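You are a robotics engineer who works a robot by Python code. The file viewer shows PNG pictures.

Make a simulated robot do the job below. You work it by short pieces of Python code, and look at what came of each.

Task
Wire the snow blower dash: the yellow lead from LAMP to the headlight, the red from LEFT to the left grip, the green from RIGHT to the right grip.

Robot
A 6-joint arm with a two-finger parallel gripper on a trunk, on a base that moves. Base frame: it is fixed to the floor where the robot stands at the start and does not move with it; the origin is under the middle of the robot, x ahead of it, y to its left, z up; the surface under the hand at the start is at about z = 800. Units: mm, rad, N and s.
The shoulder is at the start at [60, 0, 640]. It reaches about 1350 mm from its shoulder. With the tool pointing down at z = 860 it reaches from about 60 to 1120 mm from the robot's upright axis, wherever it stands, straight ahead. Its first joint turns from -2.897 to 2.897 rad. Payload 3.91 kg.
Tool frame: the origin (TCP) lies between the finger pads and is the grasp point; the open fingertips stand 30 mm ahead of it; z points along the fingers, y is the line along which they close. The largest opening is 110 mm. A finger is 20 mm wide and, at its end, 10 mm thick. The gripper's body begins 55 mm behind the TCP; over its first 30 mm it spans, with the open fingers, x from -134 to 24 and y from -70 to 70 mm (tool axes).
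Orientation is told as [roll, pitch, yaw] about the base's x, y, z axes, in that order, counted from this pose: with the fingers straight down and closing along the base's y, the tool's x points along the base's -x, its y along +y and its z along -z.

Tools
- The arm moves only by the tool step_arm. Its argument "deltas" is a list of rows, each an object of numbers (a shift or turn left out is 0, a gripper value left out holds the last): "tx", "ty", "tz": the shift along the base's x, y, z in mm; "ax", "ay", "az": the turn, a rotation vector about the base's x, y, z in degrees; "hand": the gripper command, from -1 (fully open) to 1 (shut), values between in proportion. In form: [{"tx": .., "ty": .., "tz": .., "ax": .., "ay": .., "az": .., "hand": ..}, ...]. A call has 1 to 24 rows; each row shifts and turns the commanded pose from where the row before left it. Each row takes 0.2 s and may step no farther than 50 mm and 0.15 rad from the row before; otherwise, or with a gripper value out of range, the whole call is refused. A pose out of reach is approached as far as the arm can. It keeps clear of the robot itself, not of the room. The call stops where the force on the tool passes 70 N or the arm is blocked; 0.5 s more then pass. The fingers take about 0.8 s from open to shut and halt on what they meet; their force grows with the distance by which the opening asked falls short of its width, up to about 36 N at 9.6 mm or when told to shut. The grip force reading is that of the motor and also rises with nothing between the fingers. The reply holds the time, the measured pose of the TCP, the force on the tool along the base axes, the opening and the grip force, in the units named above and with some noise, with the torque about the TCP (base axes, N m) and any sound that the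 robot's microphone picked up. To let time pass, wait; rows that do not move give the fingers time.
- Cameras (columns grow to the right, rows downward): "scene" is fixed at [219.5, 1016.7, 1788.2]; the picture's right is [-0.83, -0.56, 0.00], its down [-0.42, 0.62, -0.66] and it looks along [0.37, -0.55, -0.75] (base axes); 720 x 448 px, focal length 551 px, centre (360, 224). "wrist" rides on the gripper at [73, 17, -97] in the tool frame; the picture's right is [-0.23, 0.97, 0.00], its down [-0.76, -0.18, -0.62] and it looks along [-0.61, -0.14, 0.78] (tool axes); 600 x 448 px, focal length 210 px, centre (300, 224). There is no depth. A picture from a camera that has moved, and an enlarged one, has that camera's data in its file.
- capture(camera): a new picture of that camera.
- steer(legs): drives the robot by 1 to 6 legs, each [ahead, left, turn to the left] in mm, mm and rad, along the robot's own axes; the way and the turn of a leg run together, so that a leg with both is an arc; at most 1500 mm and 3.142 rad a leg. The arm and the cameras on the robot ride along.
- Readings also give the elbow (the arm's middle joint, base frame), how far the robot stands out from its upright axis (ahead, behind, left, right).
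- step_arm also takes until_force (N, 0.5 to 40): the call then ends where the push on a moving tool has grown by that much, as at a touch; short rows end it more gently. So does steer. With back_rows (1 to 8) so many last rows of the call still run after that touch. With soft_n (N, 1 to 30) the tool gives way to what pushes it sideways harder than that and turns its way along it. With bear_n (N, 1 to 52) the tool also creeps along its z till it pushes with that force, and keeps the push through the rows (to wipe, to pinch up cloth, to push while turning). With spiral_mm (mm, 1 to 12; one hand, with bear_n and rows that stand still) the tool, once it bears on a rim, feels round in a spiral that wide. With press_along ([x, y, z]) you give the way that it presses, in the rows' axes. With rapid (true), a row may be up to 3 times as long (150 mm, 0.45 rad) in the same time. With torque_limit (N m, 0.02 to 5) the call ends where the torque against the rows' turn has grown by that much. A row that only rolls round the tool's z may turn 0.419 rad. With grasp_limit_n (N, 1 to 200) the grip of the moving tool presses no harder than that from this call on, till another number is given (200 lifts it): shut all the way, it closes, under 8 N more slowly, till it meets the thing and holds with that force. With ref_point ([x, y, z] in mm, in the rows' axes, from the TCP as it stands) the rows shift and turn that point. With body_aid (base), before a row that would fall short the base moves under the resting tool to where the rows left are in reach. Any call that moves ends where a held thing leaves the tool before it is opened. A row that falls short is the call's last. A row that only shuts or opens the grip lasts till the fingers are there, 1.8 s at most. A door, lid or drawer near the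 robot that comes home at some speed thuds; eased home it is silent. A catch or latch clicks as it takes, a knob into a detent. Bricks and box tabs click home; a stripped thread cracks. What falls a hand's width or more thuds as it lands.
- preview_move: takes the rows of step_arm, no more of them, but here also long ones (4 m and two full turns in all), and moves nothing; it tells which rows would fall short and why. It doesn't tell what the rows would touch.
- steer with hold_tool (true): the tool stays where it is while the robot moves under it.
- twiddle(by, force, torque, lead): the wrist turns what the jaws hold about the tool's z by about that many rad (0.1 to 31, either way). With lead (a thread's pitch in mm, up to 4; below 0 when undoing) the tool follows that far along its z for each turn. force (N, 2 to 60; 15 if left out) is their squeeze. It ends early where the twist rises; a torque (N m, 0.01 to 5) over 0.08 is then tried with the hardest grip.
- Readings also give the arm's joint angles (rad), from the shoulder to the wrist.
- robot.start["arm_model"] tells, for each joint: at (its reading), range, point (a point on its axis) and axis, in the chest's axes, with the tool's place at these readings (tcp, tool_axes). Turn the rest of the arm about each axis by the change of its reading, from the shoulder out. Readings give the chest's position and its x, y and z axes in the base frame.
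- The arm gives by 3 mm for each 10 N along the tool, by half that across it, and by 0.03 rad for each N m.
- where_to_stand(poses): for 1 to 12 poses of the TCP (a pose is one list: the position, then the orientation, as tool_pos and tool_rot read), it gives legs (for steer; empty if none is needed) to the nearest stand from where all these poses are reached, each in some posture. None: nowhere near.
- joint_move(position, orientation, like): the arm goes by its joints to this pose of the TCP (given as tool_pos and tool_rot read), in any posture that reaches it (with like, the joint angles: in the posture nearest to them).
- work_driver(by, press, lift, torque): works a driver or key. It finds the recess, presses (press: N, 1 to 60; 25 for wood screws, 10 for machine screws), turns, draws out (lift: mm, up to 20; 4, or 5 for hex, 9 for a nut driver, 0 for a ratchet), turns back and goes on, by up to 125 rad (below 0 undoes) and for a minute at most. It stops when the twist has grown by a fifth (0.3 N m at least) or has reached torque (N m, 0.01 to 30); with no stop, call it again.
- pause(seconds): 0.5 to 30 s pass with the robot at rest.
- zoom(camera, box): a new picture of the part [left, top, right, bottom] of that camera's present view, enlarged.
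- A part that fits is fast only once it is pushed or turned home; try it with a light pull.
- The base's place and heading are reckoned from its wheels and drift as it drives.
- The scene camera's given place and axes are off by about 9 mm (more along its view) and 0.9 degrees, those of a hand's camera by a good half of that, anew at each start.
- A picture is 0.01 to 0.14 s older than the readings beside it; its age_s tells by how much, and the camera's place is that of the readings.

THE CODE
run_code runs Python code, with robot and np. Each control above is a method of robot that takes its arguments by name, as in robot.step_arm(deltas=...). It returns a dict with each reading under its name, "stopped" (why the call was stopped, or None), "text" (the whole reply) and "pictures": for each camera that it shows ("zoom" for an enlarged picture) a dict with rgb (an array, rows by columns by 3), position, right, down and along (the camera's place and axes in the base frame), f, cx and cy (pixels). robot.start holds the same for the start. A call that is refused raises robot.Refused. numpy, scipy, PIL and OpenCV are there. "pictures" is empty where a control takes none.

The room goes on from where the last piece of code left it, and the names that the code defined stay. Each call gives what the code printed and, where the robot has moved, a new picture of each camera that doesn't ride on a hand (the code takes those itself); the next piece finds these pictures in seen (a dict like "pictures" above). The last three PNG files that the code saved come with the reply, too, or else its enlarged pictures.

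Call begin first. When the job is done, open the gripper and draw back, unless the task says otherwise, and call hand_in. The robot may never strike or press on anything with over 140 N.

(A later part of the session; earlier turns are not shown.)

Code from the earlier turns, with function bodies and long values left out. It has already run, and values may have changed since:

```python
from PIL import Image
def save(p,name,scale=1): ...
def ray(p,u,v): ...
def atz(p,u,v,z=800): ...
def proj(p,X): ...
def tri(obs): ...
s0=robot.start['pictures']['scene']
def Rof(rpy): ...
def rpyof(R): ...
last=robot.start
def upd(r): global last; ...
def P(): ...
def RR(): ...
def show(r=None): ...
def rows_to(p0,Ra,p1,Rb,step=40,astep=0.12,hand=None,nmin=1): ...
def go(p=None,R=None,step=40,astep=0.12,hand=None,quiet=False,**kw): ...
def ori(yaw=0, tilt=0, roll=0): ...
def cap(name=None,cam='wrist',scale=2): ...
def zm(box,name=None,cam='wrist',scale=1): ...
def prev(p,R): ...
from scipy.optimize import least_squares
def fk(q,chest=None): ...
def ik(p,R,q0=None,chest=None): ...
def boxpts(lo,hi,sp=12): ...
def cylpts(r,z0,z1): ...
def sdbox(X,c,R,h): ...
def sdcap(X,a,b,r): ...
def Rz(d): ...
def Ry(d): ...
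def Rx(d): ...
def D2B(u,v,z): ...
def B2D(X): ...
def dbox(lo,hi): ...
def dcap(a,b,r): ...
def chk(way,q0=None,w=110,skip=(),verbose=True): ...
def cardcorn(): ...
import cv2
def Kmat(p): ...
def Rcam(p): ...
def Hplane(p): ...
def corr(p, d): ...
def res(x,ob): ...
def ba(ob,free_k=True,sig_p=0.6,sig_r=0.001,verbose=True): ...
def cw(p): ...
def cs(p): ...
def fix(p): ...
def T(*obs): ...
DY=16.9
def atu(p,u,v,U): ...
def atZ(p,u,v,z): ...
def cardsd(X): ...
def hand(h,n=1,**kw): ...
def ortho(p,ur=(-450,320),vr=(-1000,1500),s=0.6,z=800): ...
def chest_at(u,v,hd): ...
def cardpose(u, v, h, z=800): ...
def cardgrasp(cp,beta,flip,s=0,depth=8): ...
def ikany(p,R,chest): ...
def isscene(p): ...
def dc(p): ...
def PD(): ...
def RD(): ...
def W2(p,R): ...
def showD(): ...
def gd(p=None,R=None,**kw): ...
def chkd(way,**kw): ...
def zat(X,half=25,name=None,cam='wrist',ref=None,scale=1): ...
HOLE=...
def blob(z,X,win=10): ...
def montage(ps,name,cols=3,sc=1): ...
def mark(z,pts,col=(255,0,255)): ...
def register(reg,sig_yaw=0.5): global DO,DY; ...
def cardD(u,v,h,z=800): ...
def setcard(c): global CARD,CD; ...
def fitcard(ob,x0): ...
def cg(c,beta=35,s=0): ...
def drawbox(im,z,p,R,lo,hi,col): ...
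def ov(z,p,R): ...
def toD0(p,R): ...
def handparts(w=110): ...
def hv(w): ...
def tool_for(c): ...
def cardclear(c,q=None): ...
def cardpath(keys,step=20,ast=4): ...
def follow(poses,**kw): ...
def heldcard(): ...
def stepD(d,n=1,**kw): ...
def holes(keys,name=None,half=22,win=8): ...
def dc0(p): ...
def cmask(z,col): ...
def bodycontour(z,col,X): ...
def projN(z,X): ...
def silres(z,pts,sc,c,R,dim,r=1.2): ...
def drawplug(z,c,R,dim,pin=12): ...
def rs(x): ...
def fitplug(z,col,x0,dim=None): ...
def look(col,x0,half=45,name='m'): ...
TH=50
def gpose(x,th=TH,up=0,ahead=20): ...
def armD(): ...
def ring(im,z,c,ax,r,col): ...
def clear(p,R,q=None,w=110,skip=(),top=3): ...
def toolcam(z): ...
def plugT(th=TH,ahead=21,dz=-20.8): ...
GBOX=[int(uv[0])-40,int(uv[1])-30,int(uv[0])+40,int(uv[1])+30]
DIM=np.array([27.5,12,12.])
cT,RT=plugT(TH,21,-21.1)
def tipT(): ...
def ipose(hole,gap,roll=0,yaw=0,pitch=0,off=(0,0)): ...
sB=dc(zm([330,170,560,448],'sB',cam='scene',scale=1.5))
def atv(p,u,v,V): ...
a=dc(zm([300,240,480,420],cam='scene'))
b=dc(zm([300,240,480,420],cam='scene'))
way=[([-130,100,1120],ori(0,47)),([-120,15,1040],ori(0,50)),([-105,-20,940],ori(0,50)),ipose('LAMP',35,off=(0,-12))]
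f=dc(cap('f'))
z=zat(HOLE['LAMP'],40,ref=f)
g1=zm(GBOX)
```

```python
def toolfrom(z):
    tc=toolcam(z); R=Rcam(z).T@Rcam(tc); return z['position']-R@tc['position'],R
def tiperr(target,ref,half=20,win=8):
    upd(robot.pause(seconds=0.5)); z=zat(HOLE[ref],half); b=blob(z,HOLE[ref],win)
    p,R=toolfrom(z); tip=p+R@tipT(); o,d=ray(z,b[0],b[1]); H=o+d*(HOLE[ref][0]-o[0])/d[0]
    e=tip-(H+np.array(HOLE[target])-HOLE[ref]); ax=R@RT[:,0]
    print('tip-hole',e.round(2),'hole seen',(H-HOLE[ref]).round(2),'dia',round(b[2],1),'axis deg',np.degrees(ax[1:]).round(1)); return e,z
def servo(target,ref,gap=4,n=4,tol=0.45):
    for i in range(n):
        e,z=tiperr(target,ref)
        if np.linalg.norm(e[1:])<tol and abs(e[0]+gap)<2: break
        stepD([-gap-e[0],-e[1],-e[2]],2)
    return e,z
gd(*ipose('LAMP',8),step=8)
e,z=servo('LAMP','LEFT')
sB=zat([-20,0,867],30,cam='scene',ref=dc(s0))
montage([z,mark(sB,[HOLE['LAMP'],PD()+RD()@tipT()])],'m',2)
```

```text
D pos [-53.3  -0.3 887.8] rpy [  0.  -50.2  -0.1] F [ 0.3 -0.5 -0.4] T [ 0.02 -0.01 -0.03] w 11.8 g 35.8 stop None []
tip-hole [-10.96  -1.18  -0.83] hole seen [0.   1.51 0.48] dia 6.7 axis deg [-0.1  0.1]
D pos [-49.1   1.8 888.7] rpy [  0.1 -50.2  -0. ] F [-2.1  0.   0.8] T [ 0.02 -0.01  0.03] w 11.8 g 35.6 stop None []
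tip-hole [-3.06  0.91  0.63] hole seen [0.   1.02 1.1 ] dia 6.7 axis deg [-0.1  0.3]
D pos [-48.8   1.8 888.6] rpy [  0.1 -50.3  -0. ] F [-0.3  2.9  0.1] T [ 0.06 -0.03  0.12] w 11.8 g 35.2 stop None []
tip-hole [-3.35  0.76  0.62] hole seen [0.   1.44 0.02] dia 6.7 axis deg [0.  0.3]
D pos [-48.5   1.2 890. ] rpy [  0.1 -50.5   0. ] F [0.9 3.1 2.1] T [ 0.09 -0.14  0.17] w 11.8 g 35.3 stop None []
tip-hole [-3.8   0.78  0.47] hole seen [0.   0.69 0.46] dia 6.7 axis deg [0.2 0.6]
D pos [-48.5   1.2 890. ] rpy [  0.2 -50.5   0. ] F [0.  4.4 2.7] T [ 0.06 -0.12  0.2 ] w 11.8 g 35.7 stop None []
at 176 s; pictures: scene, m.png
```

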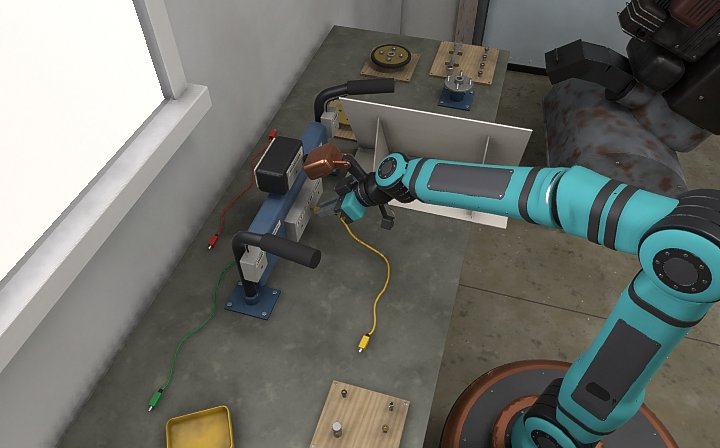

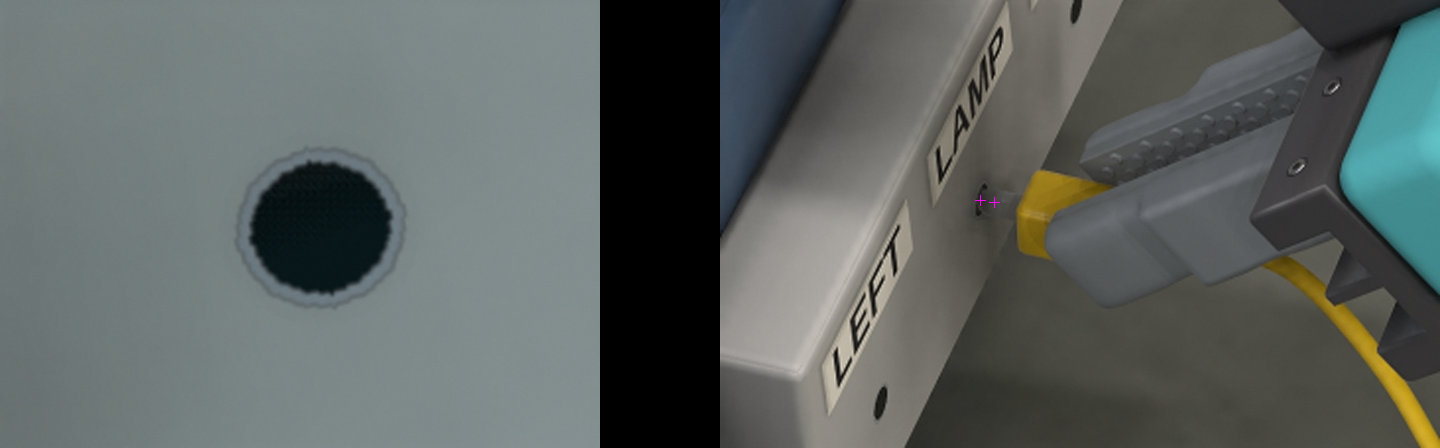

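```python
stepD([0,1.9,1.4],2); upd(robot.pause(seconds=0.6)); showD()
r=stepD([8,0,0],8,until_force=8); print(r['text'])
upd(robot.pause(seconds=0.6)); showD()
sB=zat([-20,0,867],30,cam='scene',ref=dc(s0)); g1=zm(GBOX)
montage([drawplug(toolcam(g1),cT,RT,DIM,10),sB],'m',2)
```

```text
D pos [-48.6   1.1 890. ] rpy [  0.2 -50.5   0. ] F [0.5 2.9 2.4] T [ 0.07 -0.15  0.17] w 11.8 g 35.0 stop None []
D pos [-48.5   1.2 890. ] rpy [  0.1 -50.6   0. ] F [0.  3.4 3.3] T [ 0.07 -0.15  0.18] w 11.8 g 35.3 stop None []
D pos [-43.8   1.3 890.2] rpy [ -0.1 -50.4  -0.1] F [ 1.2 -1.   1.2] T [-0.05 -0.08 -0.03] w 11.8 g 35.4 stop stopped in row 8: the force on the tool changed by as much as was asked; the commanded pose now lies on the row's line, as far along as the tool got []
time_s: 179.2
tool_pos: [750.1, 352.2, 890.2]
tool_rot: [-0.002, -0.88, 0.299]
contact_force: [1.4, -0.6, 1.2]
wrist_torque: [-0.02, -0.09, -0.03]
gripper_width: 11.8
grip_force: 35.4
joint angles: [0.183, -0.098, 0.0, 2.15, 0.965, 0.452, -1.239]
elbow: [96.2, 400.8, 1234.1]
joints allow a turn about the tool's z of: [4.189, -1.745]
robot x, y, heading: [48.6, 401.2, -0.002]
stands out: [755.0, 305.0, 305.0, 305.0]
chest position: [111.4, 398.3, 639.9]
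chest axes: [[1.0, -0.0037, -0.0025], [0.0037, 1.0, 0.0003], [0.0025, -0.0003, 1.0]]
stopped in row 8: the force on the tool changed by as much as was asked; the commanded pose now lies on the row's line, as far along as the tool got
D pos [-43.9   1.1 890. ] rpy [  0.1 -50.7  -0.2] F [1.1 1.1 3.9] T [ 0.03 -0.21  0.04] w 11.8 g 35.6 stop None []
at 180 s; pictures: scene, m.png
```

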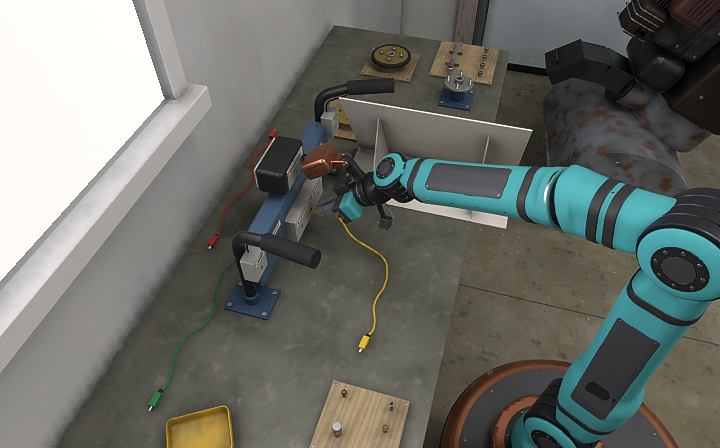

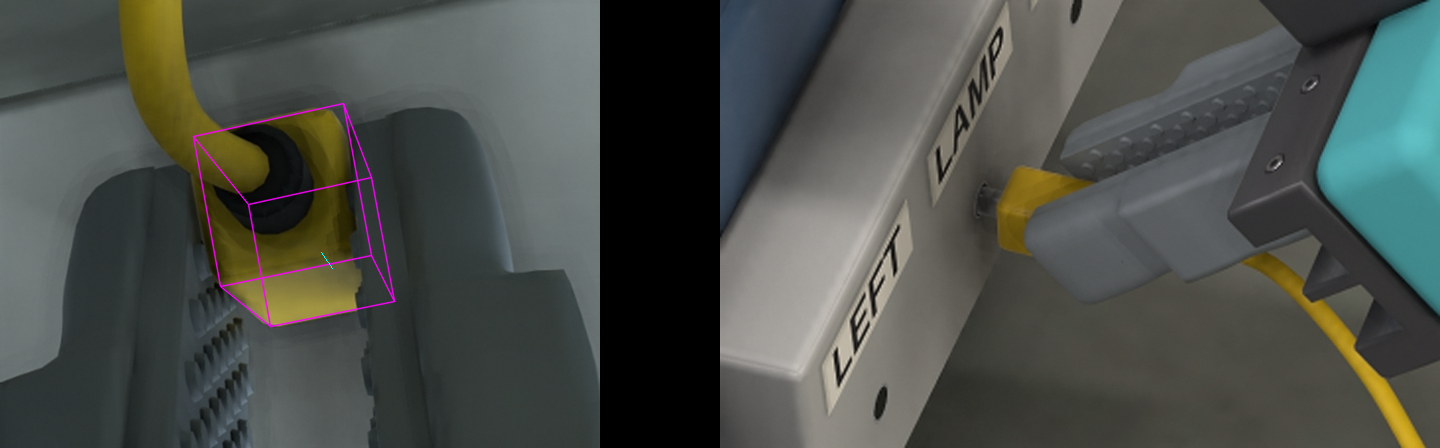

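```python
stepD([0,0.2,0.8],1)
r=stepD([12,0,0],12,until_force=20); print([l for l in r['text'].split('\n')][-3:])
upd(robot.pause(seconds=0.6)); showD()
sB=zat([-20,0,867],30,cam='scene',ref=dc(s0)); g1=zm(GBOX)
montage([drawplug(toolcam(g1),cT,RT,DIM,10),sB],'m',2)
```

```text
D pos [-43.9   1.2 890.1] rpy [  0.1 -50.5  -0.2] F [ 2.5 -0.8  1.9] T [-0.   -0.11 -0.03] w 11.8 g 35.7 stop None []
D pos [-39.2   2.2 890.5] rpy [  0.3 -49.7  -0.7] F [-2.6 -0.8  1.1] T [-0.03  0.09 -0.14] w 11.8 g 35.0 stop stopped in row 12: the force on the tool changed by as much as was asked; the commanded pose now lies on the row's line, as far along as the tool got ['heard: snap']
['chest axes: [[1.0, -0.0035, -0.0023], [0.0035, 1.0, 0.0004], [0.0023, -0.0004, 1.0]]', 'heard: snap', "stopped in row 12: the force on the tool changed by as much as was asked; the commanded pose now lies on the row's line, as far along as the tool got"]
D pos [-39.5   2.  890.2] rpy [ -0.3 -50.1  -0.1] F [-2.6 -0.3  0.2] T [-0.01  0.07 -0.12] w 11.8 g 35.4 stop None []
at 184 s; pictures: scene, m.png
```

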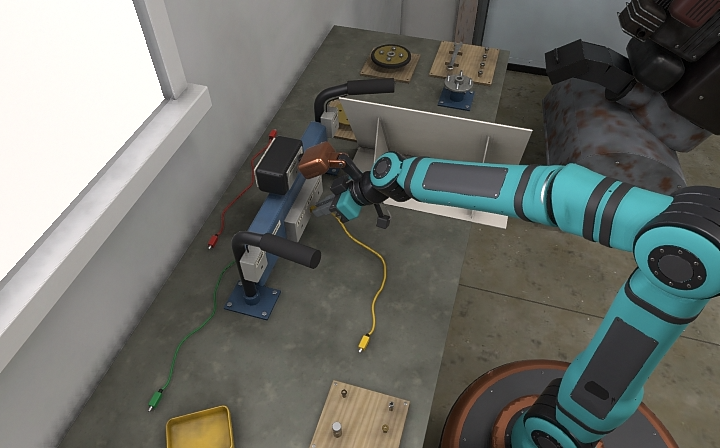

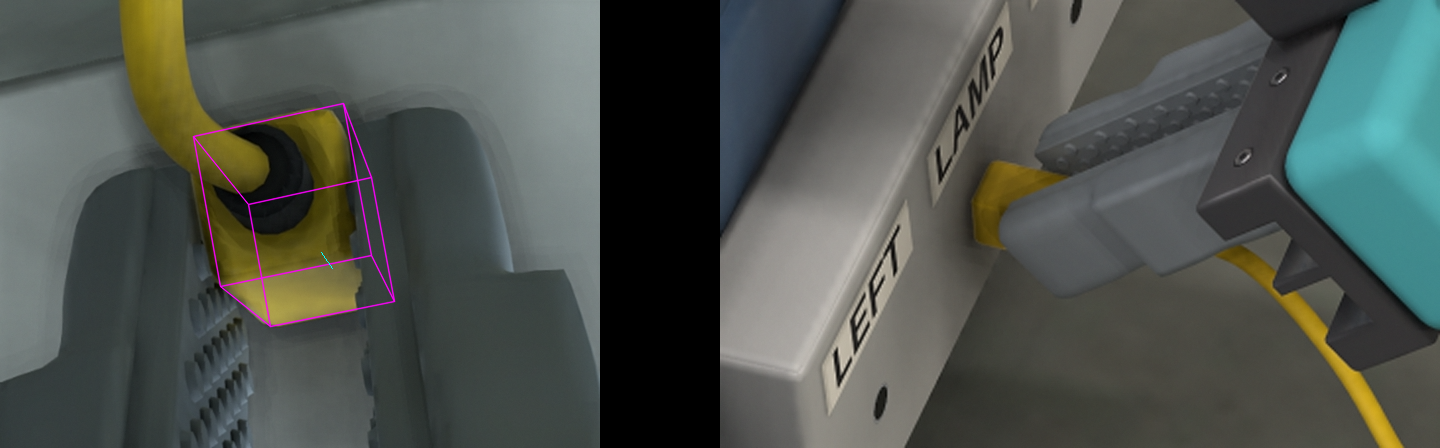

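```python
def pulltest(fmax=3.0):
    u0=PD()[0]
    for i in range(8):
        r=upd(robot.step_arm(deltas=[dict(tx=float(-0.6*np.cos(np.radians(DY))),ty=float(-0.6*np.sin(np.radians(DY))))])); upd(robot.pause(seconds=0.5))
        F=np.array(last['contact_force'])@Rz(DY); print('  pull',round(PD()[0]-u0,1),F.round(1),[l for l in r['text'].split('\n') if 'heard' in l])
        if F[0]>fmax: break
    return i+1
n=pulltest(); sA=zat([-20,0,867],30,cam='scene',ref=dc(s0))
r=stepD([0.6*n+2,0,0],4,until_force=10)
r=upd(robot.step_arm(deltas=[dict(hand=hv(w)) for w in (12,16,22,28,32,32)])); showD()
gd(PD()+[-25,0,30],step=8)
sB=zat([-20,0,867],30,cam='scene',ref=dc(s0))
montage([sA,sB],'m',2)
```

```text
pull -0.1 [-1.  -1.9  1.2] []
  pull -0.1 [ 1.7 -0.5  1.3] []
  pull 0.3 [6.  0.4 1.3] []
D pos [-39.2   1.7 889.3] rpy [ -0.1 -50.1   0.1] F [-7.7  0.8 -0.3] T [0.02 0.13 0.01] w 11.8 g 35.3 stop None []
D pos [-39.2   1.9 890.4] rpy [ -0.1 -50.2   0. ] F [-0.4  0.4  0.3] T [ 0.01  0.02 -0.01] w 32.0 g 0.0 stop None []
D pos [-62.6   2.7 920.1] rpy [ -0.1 -50.2   0. ] F [-0.   0.3 -0.4] T [-0.01  0.    0.05] w 32.0 g 0.1 stop None []
at 191 s; pictures: scene, m.png
```

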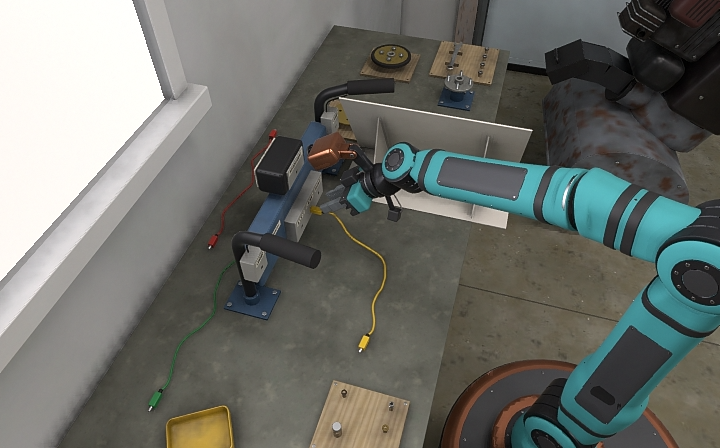

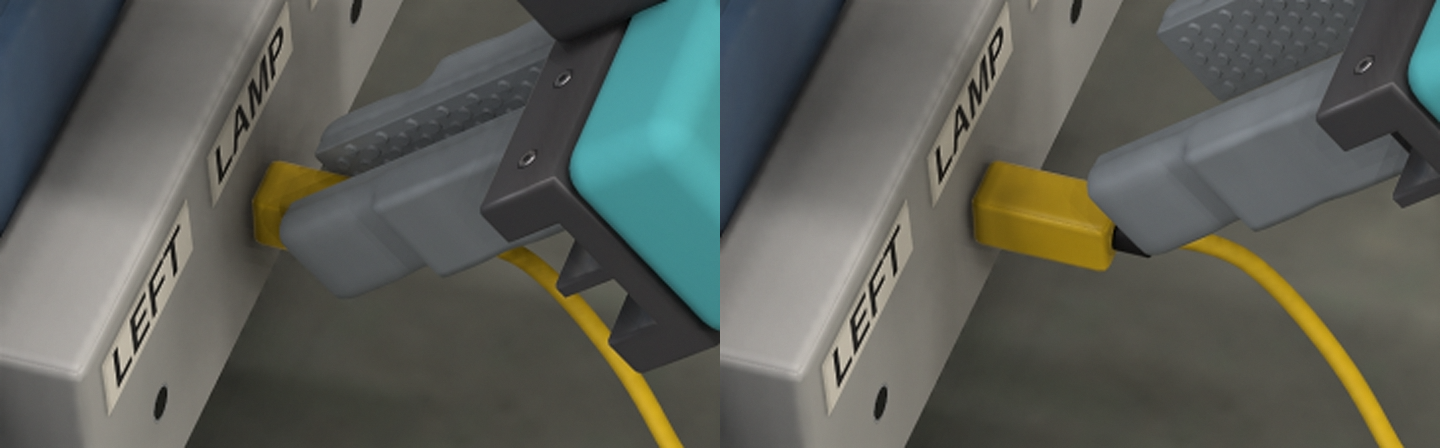

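```python
def scenefit(col,x0,name='m'):
    z=zat([x0[0],x0[1],806],35,cam='scene',ref=dc(s0)); best=None
    for dh in (-30,0,30):
        x,e=fitplug(z,col,[x0[0],x0[1],x0[2]+dh])
        if best is None or e<best[1]: best=(x,e)
    x,e=best; print('scene plug',x,round(e,2))
    Image.fromarray(drawplug(z,np.array([x[0],x[1],806]),Rz(x[2]),DIM,10)).save(name+'.png'); return x
a=atz(dc(s0),364,343,806); print(a)
Y2=scenefit('y',[a[0],a[1],85])
def gpose(x,th=TH,up=0,ahead=20):
    t=np.radians(th); return np.array([x[0],x[1],800.2+10*np.sin(t)+30*np.cos(t)+up])-Rz(x[2])[:,0]*ahead,ori(x[2],th)
way=[([-140,30,960],ori(10,40)),([-215,170,930],ori(60,25)),gpose(Y2,20,50),gpose(Y2,TH,20),gpose(Y2)]
q,W,E,Cc=chkd(way,w=34,skip=(('fing','bench'),))
```

```text
[-204.95  263.41  806.  ]
scene plug [-204.95  263.53   81.66] 0.34
   [650. 351. 960.] q [ 0.24 -0.25  0.    2.11  0.61  0.82 -1.03] margin 0.44 err 0 clear [(53, 'fing', 'jbox'), (66, 'copper', 'lamp'), (79, 'body', 'card')]
   [537. 463. 930.] q [ 0.04 -0.3   0.    2.15  0.45  1.25 -1.53] margin 0.42 err 0 clear [(20, 'copper', 'barl'), (92, 'body', 'barl'), (127, 'flange', 'barl')]
   [522. 535. 882.] q [-0.17 -0.24  0.    2.18  0.37  1.23 -1.69] margin 0.38 err 0 clear [(11, 'copper', 'barl'), (80, 'body', 'barl'), (111, 'flange', 'barl')]
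   [522. 535. 847.] q [ 0.03 -0.16  0.    2.3   0.88  1.35 -2.12] margin 0.27 err 0 clear [(33, 'copper', 'barl'), (80, 'body', 'barl'), (84, 'fing', 'board')]
   [522. 535. 827.] q [ 0.03 -0.14  0.    2.32  0.89  1.32 -2.16] margin 0.24 err 0 clear [(17, 'cam', 'bench'), (44, 'body', 'bench'), (59, 'copper', 'barl')]
at 191 s; pictures: m.png
```

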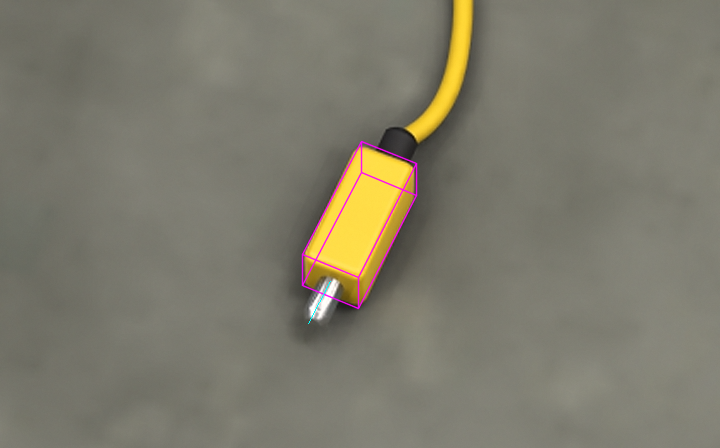

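```python
way=[([-150,30,960],ori(10,40)),([-245,150,920],ori(65,25)),([-230,240,880],ori(85,15))]
q,W,E,Cc=chkd(way,w=34)
if Cc>15:
    for wv in way: gd(*wv,step=25,astep=0.1)
    Y2,za=look('y',Y2,name='m'); f=dc(cap('f'))
```

```text
[640. 348. 960.] q [ 0.25 -0.27  0.    2.12  0.61  0.83 -1.05] margin 0.43 err 0 clear [(55, 'fing', 'jbox'), (68, 'copper', 'lamp'), (79, 'body', 'card')]
   [514. 435. 920.] q [ 0.11 -0.32  0.    2.18  0.45  1.3  -1.68] margin 0.39 err 0 clear [(55, 'copper', 'barl'), (89, 'fing', 'bench'), (127, 'body', 'barl')]
   [502. 525. 880.] q [-0.19 -0.28  0.    2.2   0.28  1.24 -1.69] margin 0.36 err 0 clear [(46, 'copper', 'barl'), (78, 'fing', 'bench'), (110, 'body', 'barl')]
D pos [-149.7   28.4  960.1] rpy [ -0.1 -40.   10.1] F [-0.8  0.9  0.1] T [-0.    0.02  0.01] w 32.0 g 0.1 stop None []
D pos [-245.7  150.   919.6] rpy [ -0.1 -24.6  64.8] F [ 0.9 -0.7  0.7] T [-0.01 -0.01  0.02] w 32.0 g 0.1 stop None []
D pos [-229.2  241.9  880.3] rpy [  0.2 -15.2  85. ] F [-0.2  0.1  0.3] T [ 0.03  0.01 -0.02] w 32.0 g 0.0 stop None []
plug [-204.27  264.32   83.86] fit 0.28
at 197 s; pictures: scene, m.png, f.png
```

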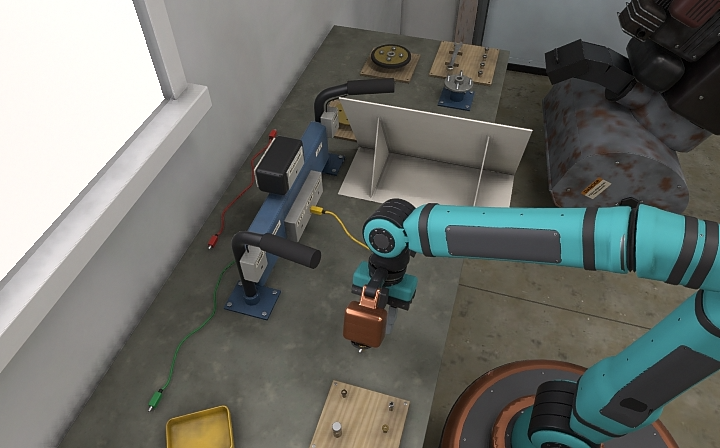

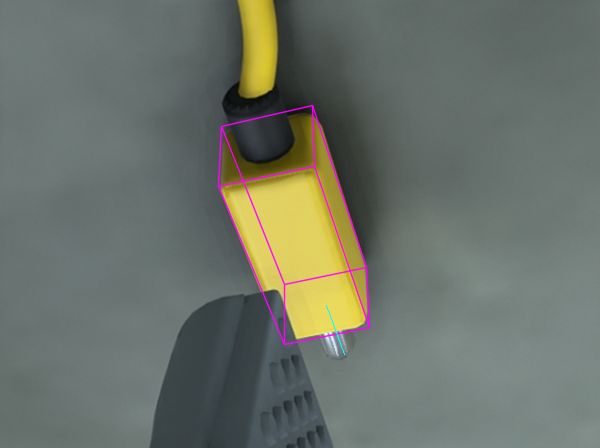

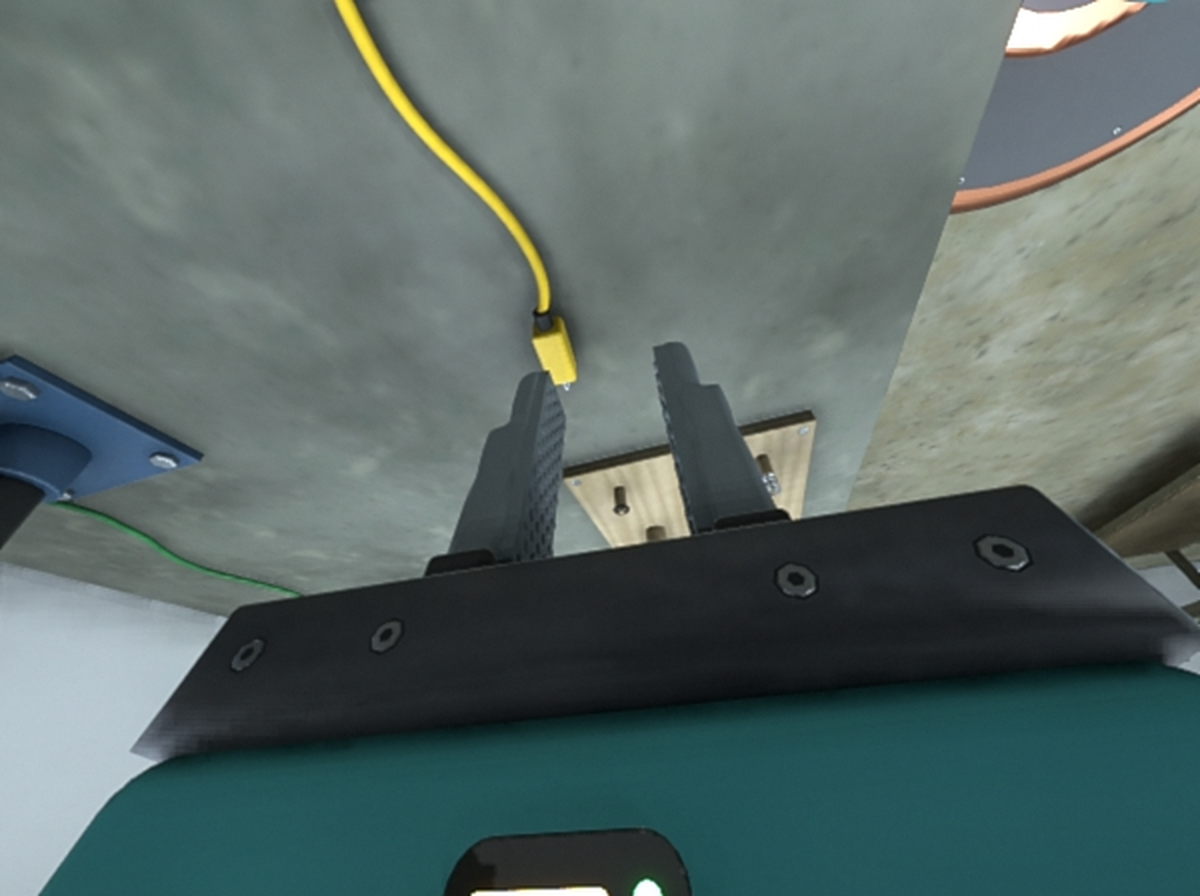

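```python
def grab(col,x,th=TH,ahead=19.5,dh=0,w=34,relook=True):
    gd(*gpose([x[0],x[1],x[2]+dh],th,20,ahead),step=15,astep=0.08,hand=hv(w))
    if relook:
        x2,z=look(col,x,name='g'); 
        if np.linalg.norm(x2[:2]-x[:2])>6: print('moved?'); return None
        x=(np.array(x)+x2)/2
    xg=[x[0],x[1],x[2]+dh]
    gd(*gpose(xg,th,7,ahead),step=6,astep=0.03)
    p,R=gpose(xg,th,7,ahead); e=p-PD(); 
    r=stepD([e[0]*0.7,e[1]*0.7,0],1)
    r=stepD([0,0,-12],10,until_force=2.5)
    if not r['stopped'] or abs(PD()[2]-gpose(xg,th)[0][2])>3.5: print('odd touch'); return None
    stepD([0,0,0.8],1)
    r=upd(robot.step_arm(deltas=[dict(hand=hv(ww)) for ww in (26,20,16,13,10)]+[dict(hand=1)]*2)); showD()
    return x
x=grab('y',Y2)
if x is not None:
    upd(robot.pause(seconds=0.5)); g0=zm(GBOX); stepD([0,0,15],3); upd(robot.pause(seconds=0.5)); g1b=zm(GBOX)
    sB=zat(PD()+RD()@cT,30,cam='scene',ref=dc(s0))
    montage([drawplug(toolcam(g1),cT,RT,DIM,10),drawplug(toolcam(g0),cT,RT,DIM,10),drawplug(toolcam(g1b),cT,RT,DIM,10),drawplug(sB,PD()+RD()@cT,RD()@RT,DIM,10)],'m',2,1.2)
```

```text
D pos [-207.7  242.2  847.9] rpy [ -0.3 -50.1  84.2] F [-0.1  0.  -0.2] T [0.01 0.02 0.01] w 34.0 g 0.0 stop None []
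plug [-203.12  263.71   83.37] fit 0.06
D pos [-204.6  245.4  836.1] rpy [ -0.1 -50.   83.6] F [ 0.5 -0.1  0.1] T [-0.02 -0.02  0.02] w 34.0 g 0.0 stop None []
D pos [-206.9  245.6  834.3] rpy [ -0.1 -50.   83.6] F [-0.5  0.1 -0.1] T [ 0.01 -0.    0.  ] w 34.0 g 0.0 stop None []
D pos [-205.1  246.3  827.5] rpy [  0.1 -50.   83.5] F [-0.3  1.3  1.1] T [ 0.05  0.05 -0.01] w 34.0 g 0.1 stop stopped in row 8: the force on the tool changed by as much as was asked; the commanded pose now lies on the row's line, as far along as the tool got []
D pos [-205.3  245.5  828.8] rpy [ -0.1 -50.   83.6] F [-0.1 -0.3 -0.1] T [-0.02 -0.   -0.02] w 34.0 g 0.0 stop None []
D pos [-205.   245.3  829.2] rpy [  0.  -49.7  83.5] F [ 0.8 -0.   0.1] T [ 0.01  0.04 -0.02] w 11.7 g 36.1 stop None []
D pos [-205.3  245.4  843.1] rpy [  0.  -49.7  83.5] F [ 0.1  0.5 -0.2] T [ 0.02 -0.01  0.01] w 11.7 g 35.5 stop None []
at 208 s; pictures: scene, g.png, m.png
```

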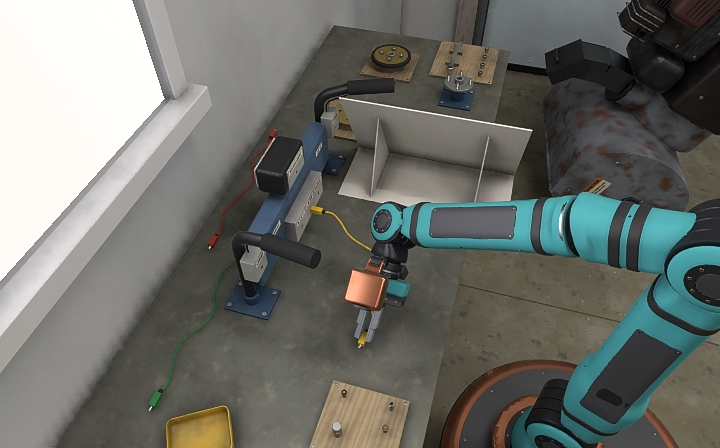

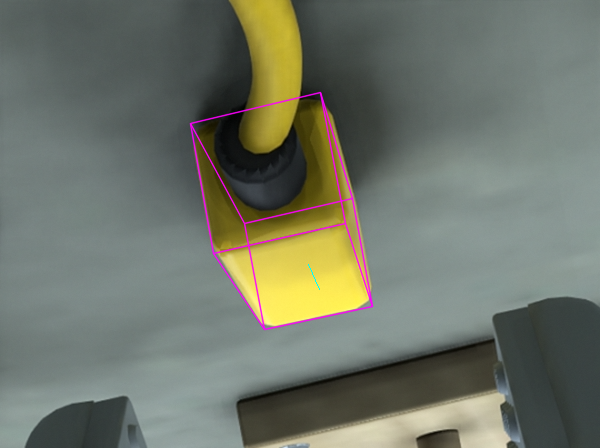

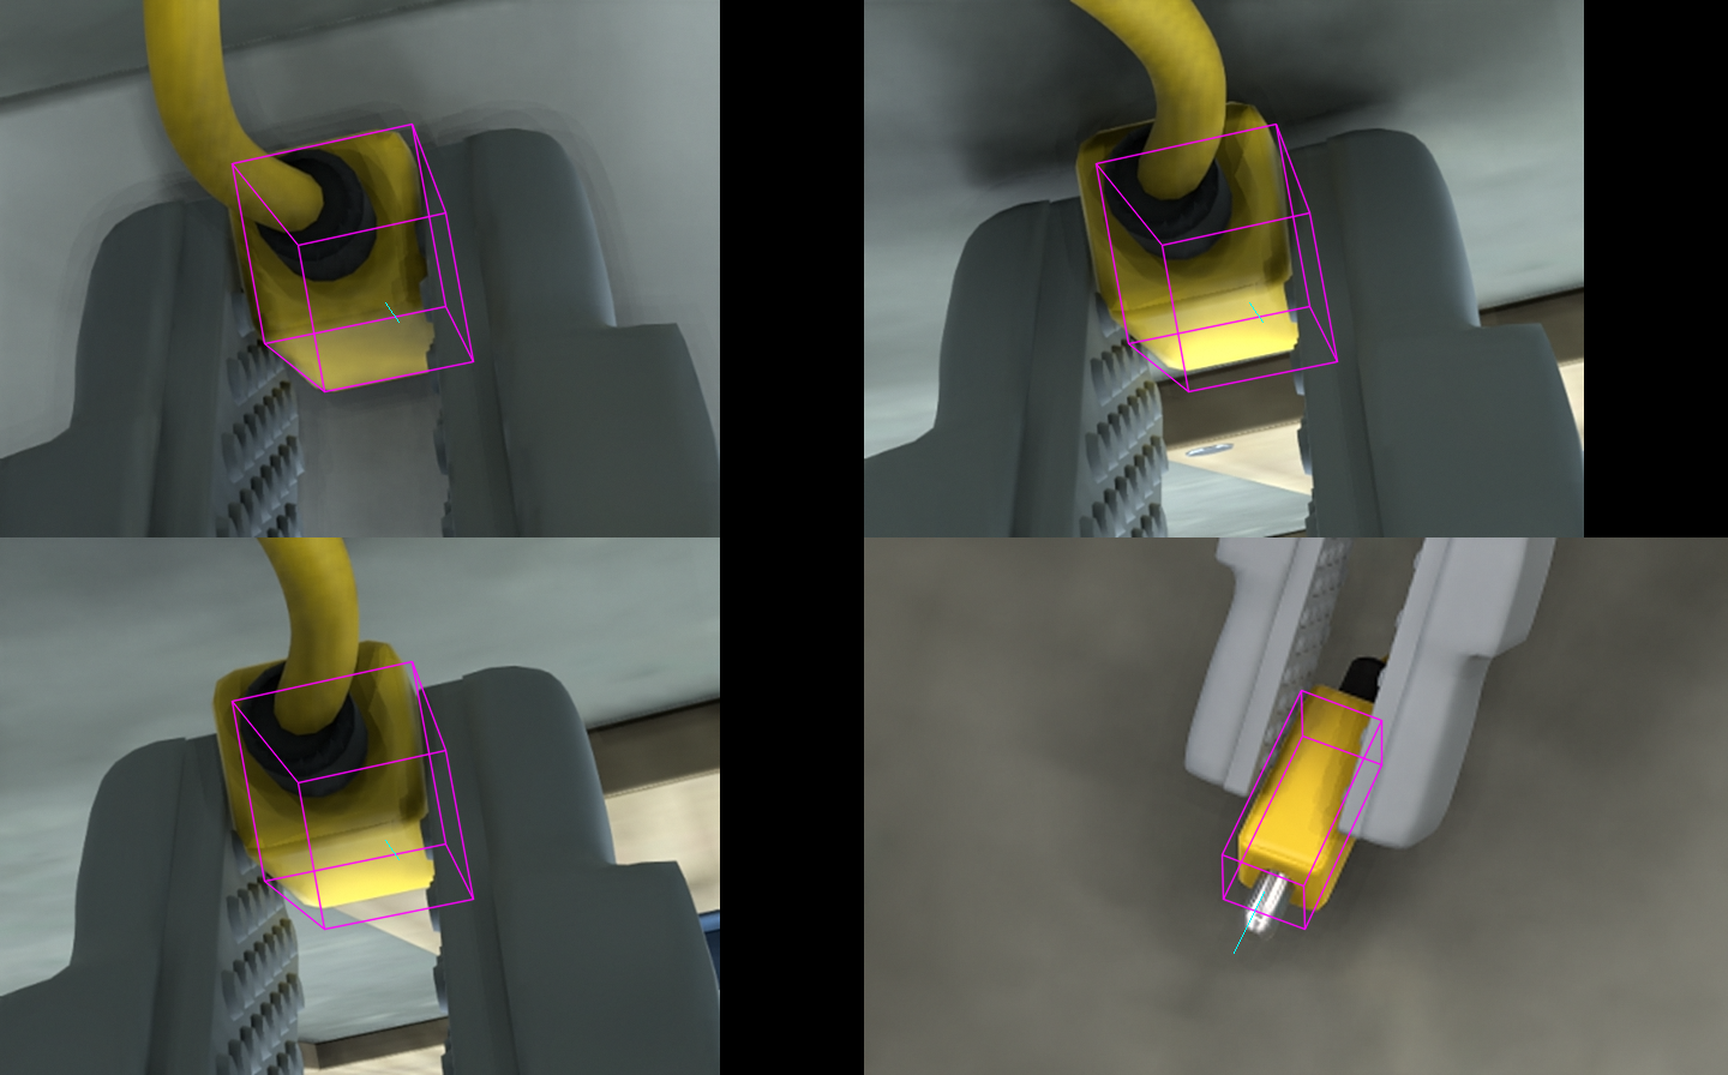

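```python
def inhand(g,col,th=TH,verbose=True):
    z=toolcam(g); c0,R=plugT(th,21,-21.1); pts,sc=bodycontour(z,col,c0)
    # keep top (front-top edge), bottom (rear-bottom edge) and left outline only
    a=projN(z,np.array([c0+R@[-13.75,3.0,-6],c0+R@[13.75,1.0,6]])); d=a[1]-a[0]; nrm=np.array([d[1],-d[0]])/np.linalg.norm(d)
    pts=pts[(pts-a[0])@nrm<0]
    def rs(x):
        c,_=plugT(th,x[0],x[1]); return np.r_[silres(z,pts,sc,c+[0,x[2],0],R,DIM),(x[0]-20)/30,x[2]/1.0]
    s=least_squares(rs,[20,-21.3,0],loss='soft_l1',f_scale=0.15)
    if verbose: print('in hand',s.x,np.median(np.abs(s.fun)).round(2),len(pts))
    c,_=plugT(th,*s.x[:2]); im=drawplug(z,c+[0,s.x[2],0],R,DIM,10)
    for u,v in pts: cv2.circle(im,(int(u),int(v)),1,(0,0,255),-1)
    return s.x,im
xa_,ia=inhand(g1,'y'); xb_,ib=inhand(g1b,'y'); montage([ia,ib],'m',2,1.3)
```

```text
in hand [258.01 -62.18 -32.92] 0.16 200
in hand [ 70.61 -22.99   0.05] 0.59 158
at 208 s; pictures: m.png
```

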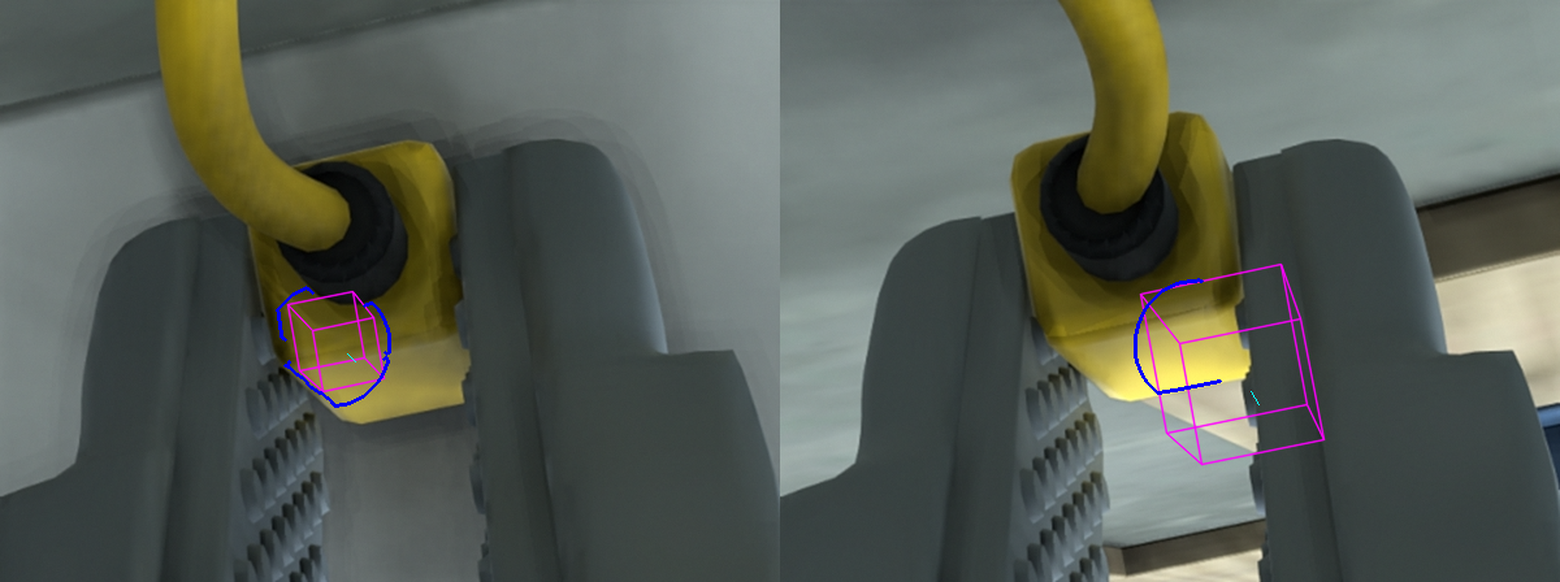

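```python
def inhand(g,col,th=TH,verbose=True,x0=(20,-21.3,0)):
    z=toolcam(g); c0,R=plugT(th,21,-21.1); sc=z['f']/((c0-z['position'])@z['along'])
    hsv=cv2.cvtColor(cv2.GaussianBlur(np.asarray(z['rgb']),(0,0),1),cv2.COLOR_RGB2HSV).astype(int); h,s,v=hsv[...,0],hsv[...,1],hsv[...,2]
    m={'y':(h>15)&(h<36)&(s>95)&(v>35),'g':(h>52)&(h<85)&(s>95)&(v>20),'r':((h<10)|(h>170))&(s>95)&(v>20)}[col].astype(np.uint8)
    pts=max(cv2.findContours(m,cv2.RETR_EXTERNAL,cv2.CHAIN_APPROX_NONE)[0],key=cv2.contourArea).reshape(-1,2)+.5
    a=projN(z,np.array([c0+R@[-13.75,4.5,-6],c0+R@[13.75,2.0,6]])); d=a[1]-a[0]; nrm=np.array([d[1],-d[0]])/np.linalg.norm(d)
    pts=pts[(pts-a[0])@nrm<0][::3]; x=np.array(x0,float)
    def rs(x,pts):
        c,_=plugT(th,x[0],x[1]); return silres(z,pts,sc,c+[0,x[2],0],R,DIM)
    for tol in (2.0,1.0,0.5):
        pp=pts[np.abs(rs(x,pts))<tol]
        s=least_squares(lambda x: np.r_[rs(x,pp),(x[0]-20)/30,(x[2]+0.3)/0.3],x,loss='soft_l1',f_scale=0.12); x=s.x
    if verbose: print('in hand',s.x,np.median(np.abs(s.fun)).round(2),len(pp))
    c,_=plugT(th,*s.x[:2]); im=drawplug(z,c+[0,s.x[2],0],R,DIM,10)
    for u,v in pp: cv2.circle(im,(int(u),int(v)),1,(0,0,255),-1)
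    return s.x,im
xa_,ia=inhand(g1,'y'); xb_,ib=inhand(g1b,'y'); montage([ia,ib],'m',2,1.3)
```

```text
in hand [ 15.6  -20.24  -0.12] 0.09 119
in hand [ 14.99 -21.79  -0.62] 0.06 127
at 208 s; pictures: m.png
```

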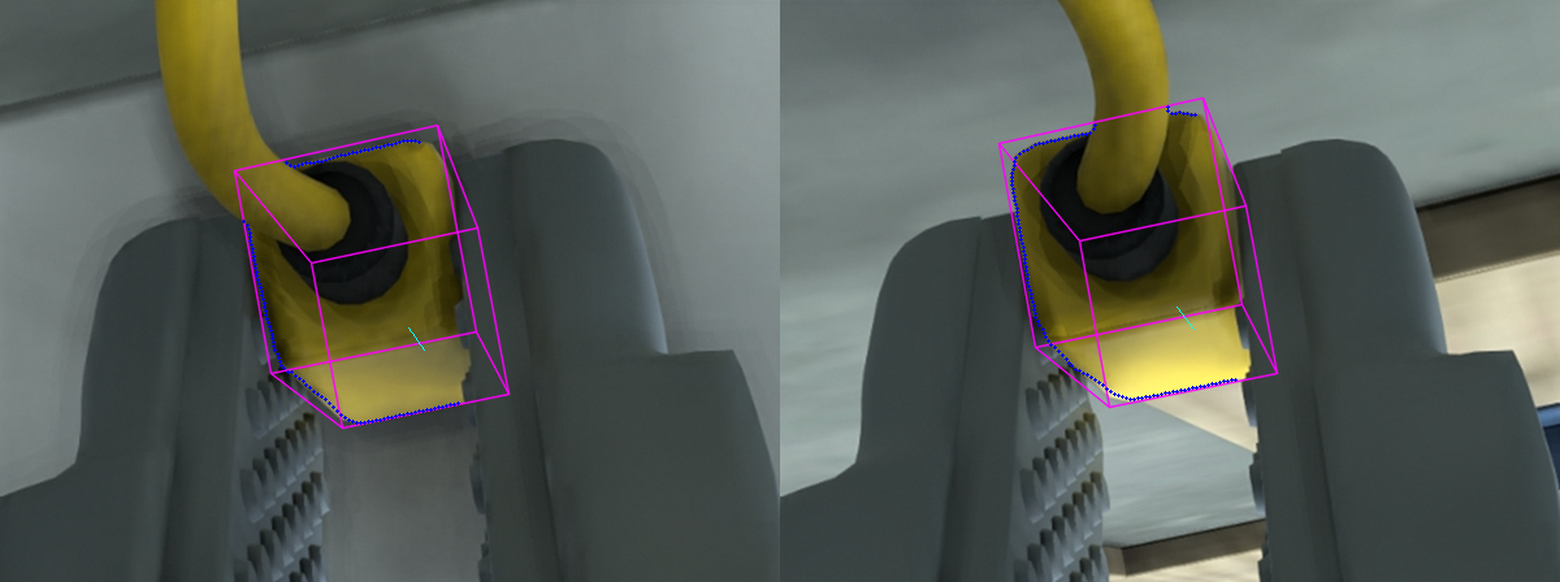

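```python
def inhand(g,col,th=TH,verbose=True,x0=(20,-21.3),y=-0.7):
    z=toolcam(g); c0,R=plugT(th,21,-21.1); sc=z['f']/((c0-z['position'])@z['along'])
    hsv=cv2.cvtColor(cv2.GaussianBlur(np.asarray(z['rgb']),(0,0),1),cv2.COLOR_RGB2HSV).astype(int); h,s,v=hsv[...,0],hsv[...,1],hsv[...,2]
    m={'y':(h>15)&(h<36)&(s>95)&(v>35),'g':(h>52)&(h<85)&(s>95)&(v>20),'r':((h<10)|(h>170))&(s>95)&(v>20)}[col].astype(np.uint8)
    pts=max(cv2.findContours(m,cv2.RETR_EXTERNAL,cv2.CHAIN_APPROX_NONE)[0],key=cv2.contourArea).reshape(-1,2)+.5
    a=projN(z,np.array([c0+R@[-13.75,4.5,-6],c0+R@[13.75,2.0,6]])); d=a[1]-a[0]; nrm=np.array([d[1],-d[0]])/np.linalg.norm(d)
    pts=pts[(pts-a[0])@nrm<0][::3]; x=np.array(x0,float)
    def rs(x,pts):
        c,_=plugT(th,x[0],x[1]); return silres(z,pts,sc,c+[0,y,0],R,DIM+0.3)
    for tol in (2.0,1.0,0.6):
        pp=pts[np.abs(rs(x,pts))<tol]
        s=least_squares(lambda x: np.r_[rs(x,pp),(x[0]-20)/30],x,loss='soft_l1',f_scale=0.2); x=s.x
    if verbose: print('in hand',s.x,np.median(np.abs(s.fun)).round(2),len(pp))
    c,_=plugT(th,*s.x[:2]); im=drawplug(z,c+[0,y,0],R,DIM,10)
    for u,v in pp: cv2.circle(im,(int(u),int(v)),1,(0,0,255),-1)
    return s.x,im
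xa_,ia=inhand(g1,'y'); xb_,ib=inhand(g1b,'y')
REFX=xa_.copy()
def sethand(x):
    # relative to the first plug, whose pin met its hole at a servo error of (+0.8,+0.55) and 4.5 mm early
    global cT,RT
    cT,RT=plugT(TH,21+x[0]-REFX[0],-21.1+x[1]-REFX[1]-0.55); cT=cT+[0,-0.8,0]
sethand(xb_); print(cT,tipT())
way=[([-225,215,900],ori(75,50)),([-235,130,950],ori(40,50)),([-170,40,995],ori(10,50)),ipose('HEAD',45,off=(2,-12))]
q,W,E,Cc=chkd(way,w=12); chkd([ipose('HEAD',-10)],q0=q,w=12)
```

```text
in hand [ 20.49 -21.31] 0.12 121
in hand [ 17.02 -22.24] 0.1 128
[ 6.03 -0.8  27.95] [-9.24 -0.8  46.14]
   [514. 503. 900.] q [ 0.12 -0.25  0.    2.26  0.87  1.4  -2.01] margin 0.28 err 0 clear [(35, 'fing', 'bench'), (47, 'copper', 'barl'), (52, 'cam', 'bench')]
   [529. 418. 950.] q [ 0.31 -0.39  0.    2.27  0.93  1.18 -1.66] margin 0.29 err 0 clear [(52, 'copper', 'barl'), (80, 'fing', 'bench'), (97, 'cam', 'bench')]
   [618. 352. 995.] q [ 0.3  -0.34  0.    2.16  0.83  0.82 -1.21] margin 0.31 err 0 clear [(108, 'body', 'card'), (128, 'wrist', 'card'), (138, 'flange', 'card')]
   [730. 348. 989.] q [ 0.19 -0.17  0.    2.03  0.71  0.6  -0.96] margin 0.43 err 0 clear [(57, 'fing', 'lamp'), (65, 'fing', 'dash'), (72, 'fing', 'jbox')]
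   [ 783.  362. 1001.] q [ 0.15 -0.09  0.    1.94  0.65  0.58 -0.87] margin 0.56 err 0 clear [(2, 'fing', 'lamp'), (26, 'fing', 'dash'), (64, 'body', 'lamp')]
at 208 s; pictures: none, as the robot has not moved
```

```python
for wv in way: 
    r=gd(*wv,step=15,astep=0.07)
gd(*ipose('HEAD',14,off=(3,-12)),step=8)
e,z=tiperr('HEAD','HEAD'); f=dc(cap('f')); g2=zm(GBOX); x_,im=inhand(g2,'y')
sB=zat([0,0,975],30,cam='scene',ref=dc(s0))
montage([mark(z,[HOLE['HEAD']]),im,sB],'m',3)
```

```text
D pos [-226.3  213.9  899.1] rpy [ -0.1 -50.   75.1] F [-0.6  0.8 -0.4] T [ 0.01 -0.    0.01] w 11.7 g 36.1 stop None []
D pos [-233.6  130.6  951.7] rpy [  0.1 -50.1  40.1] F [ 0.4  1.2 -0.6] T [-0.02  0.04 -0.04] w 11.7 g 35.8 stop None []
D pos [-169.8   39.6  995. ] rpy [ -0.3 -50.   10.1] F [ 0.6  0.  -0.9] T [ 0.02  0.   -0.01] w 11.7 g 35.5 stop None []
D pos [-65.7   1.1 988.5] rpy [ -0.1 -50.2   0. ] F [ 0.3  0.9 -1.3] T [-0.03 -0.01 -0.01] w 11.7 g 36.1 stop None []
D pos [-34.    5.4 988.8] rpy [  0.1 -50.   -0.1] F [ 0.2  0.  -0.5] T [ 0.01 -0.    0.02] w 11.7 g 35.2 stop None []
tip-hole [-16.34   4.05 -11.83] hole seen [-0.    0.1  -1.65] dia 6.5 axis deg [-0.1 -0. ]
in hand [ 16.9  -22.29] 0.1 130
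at 218 s; pictures: scene, f.png
```

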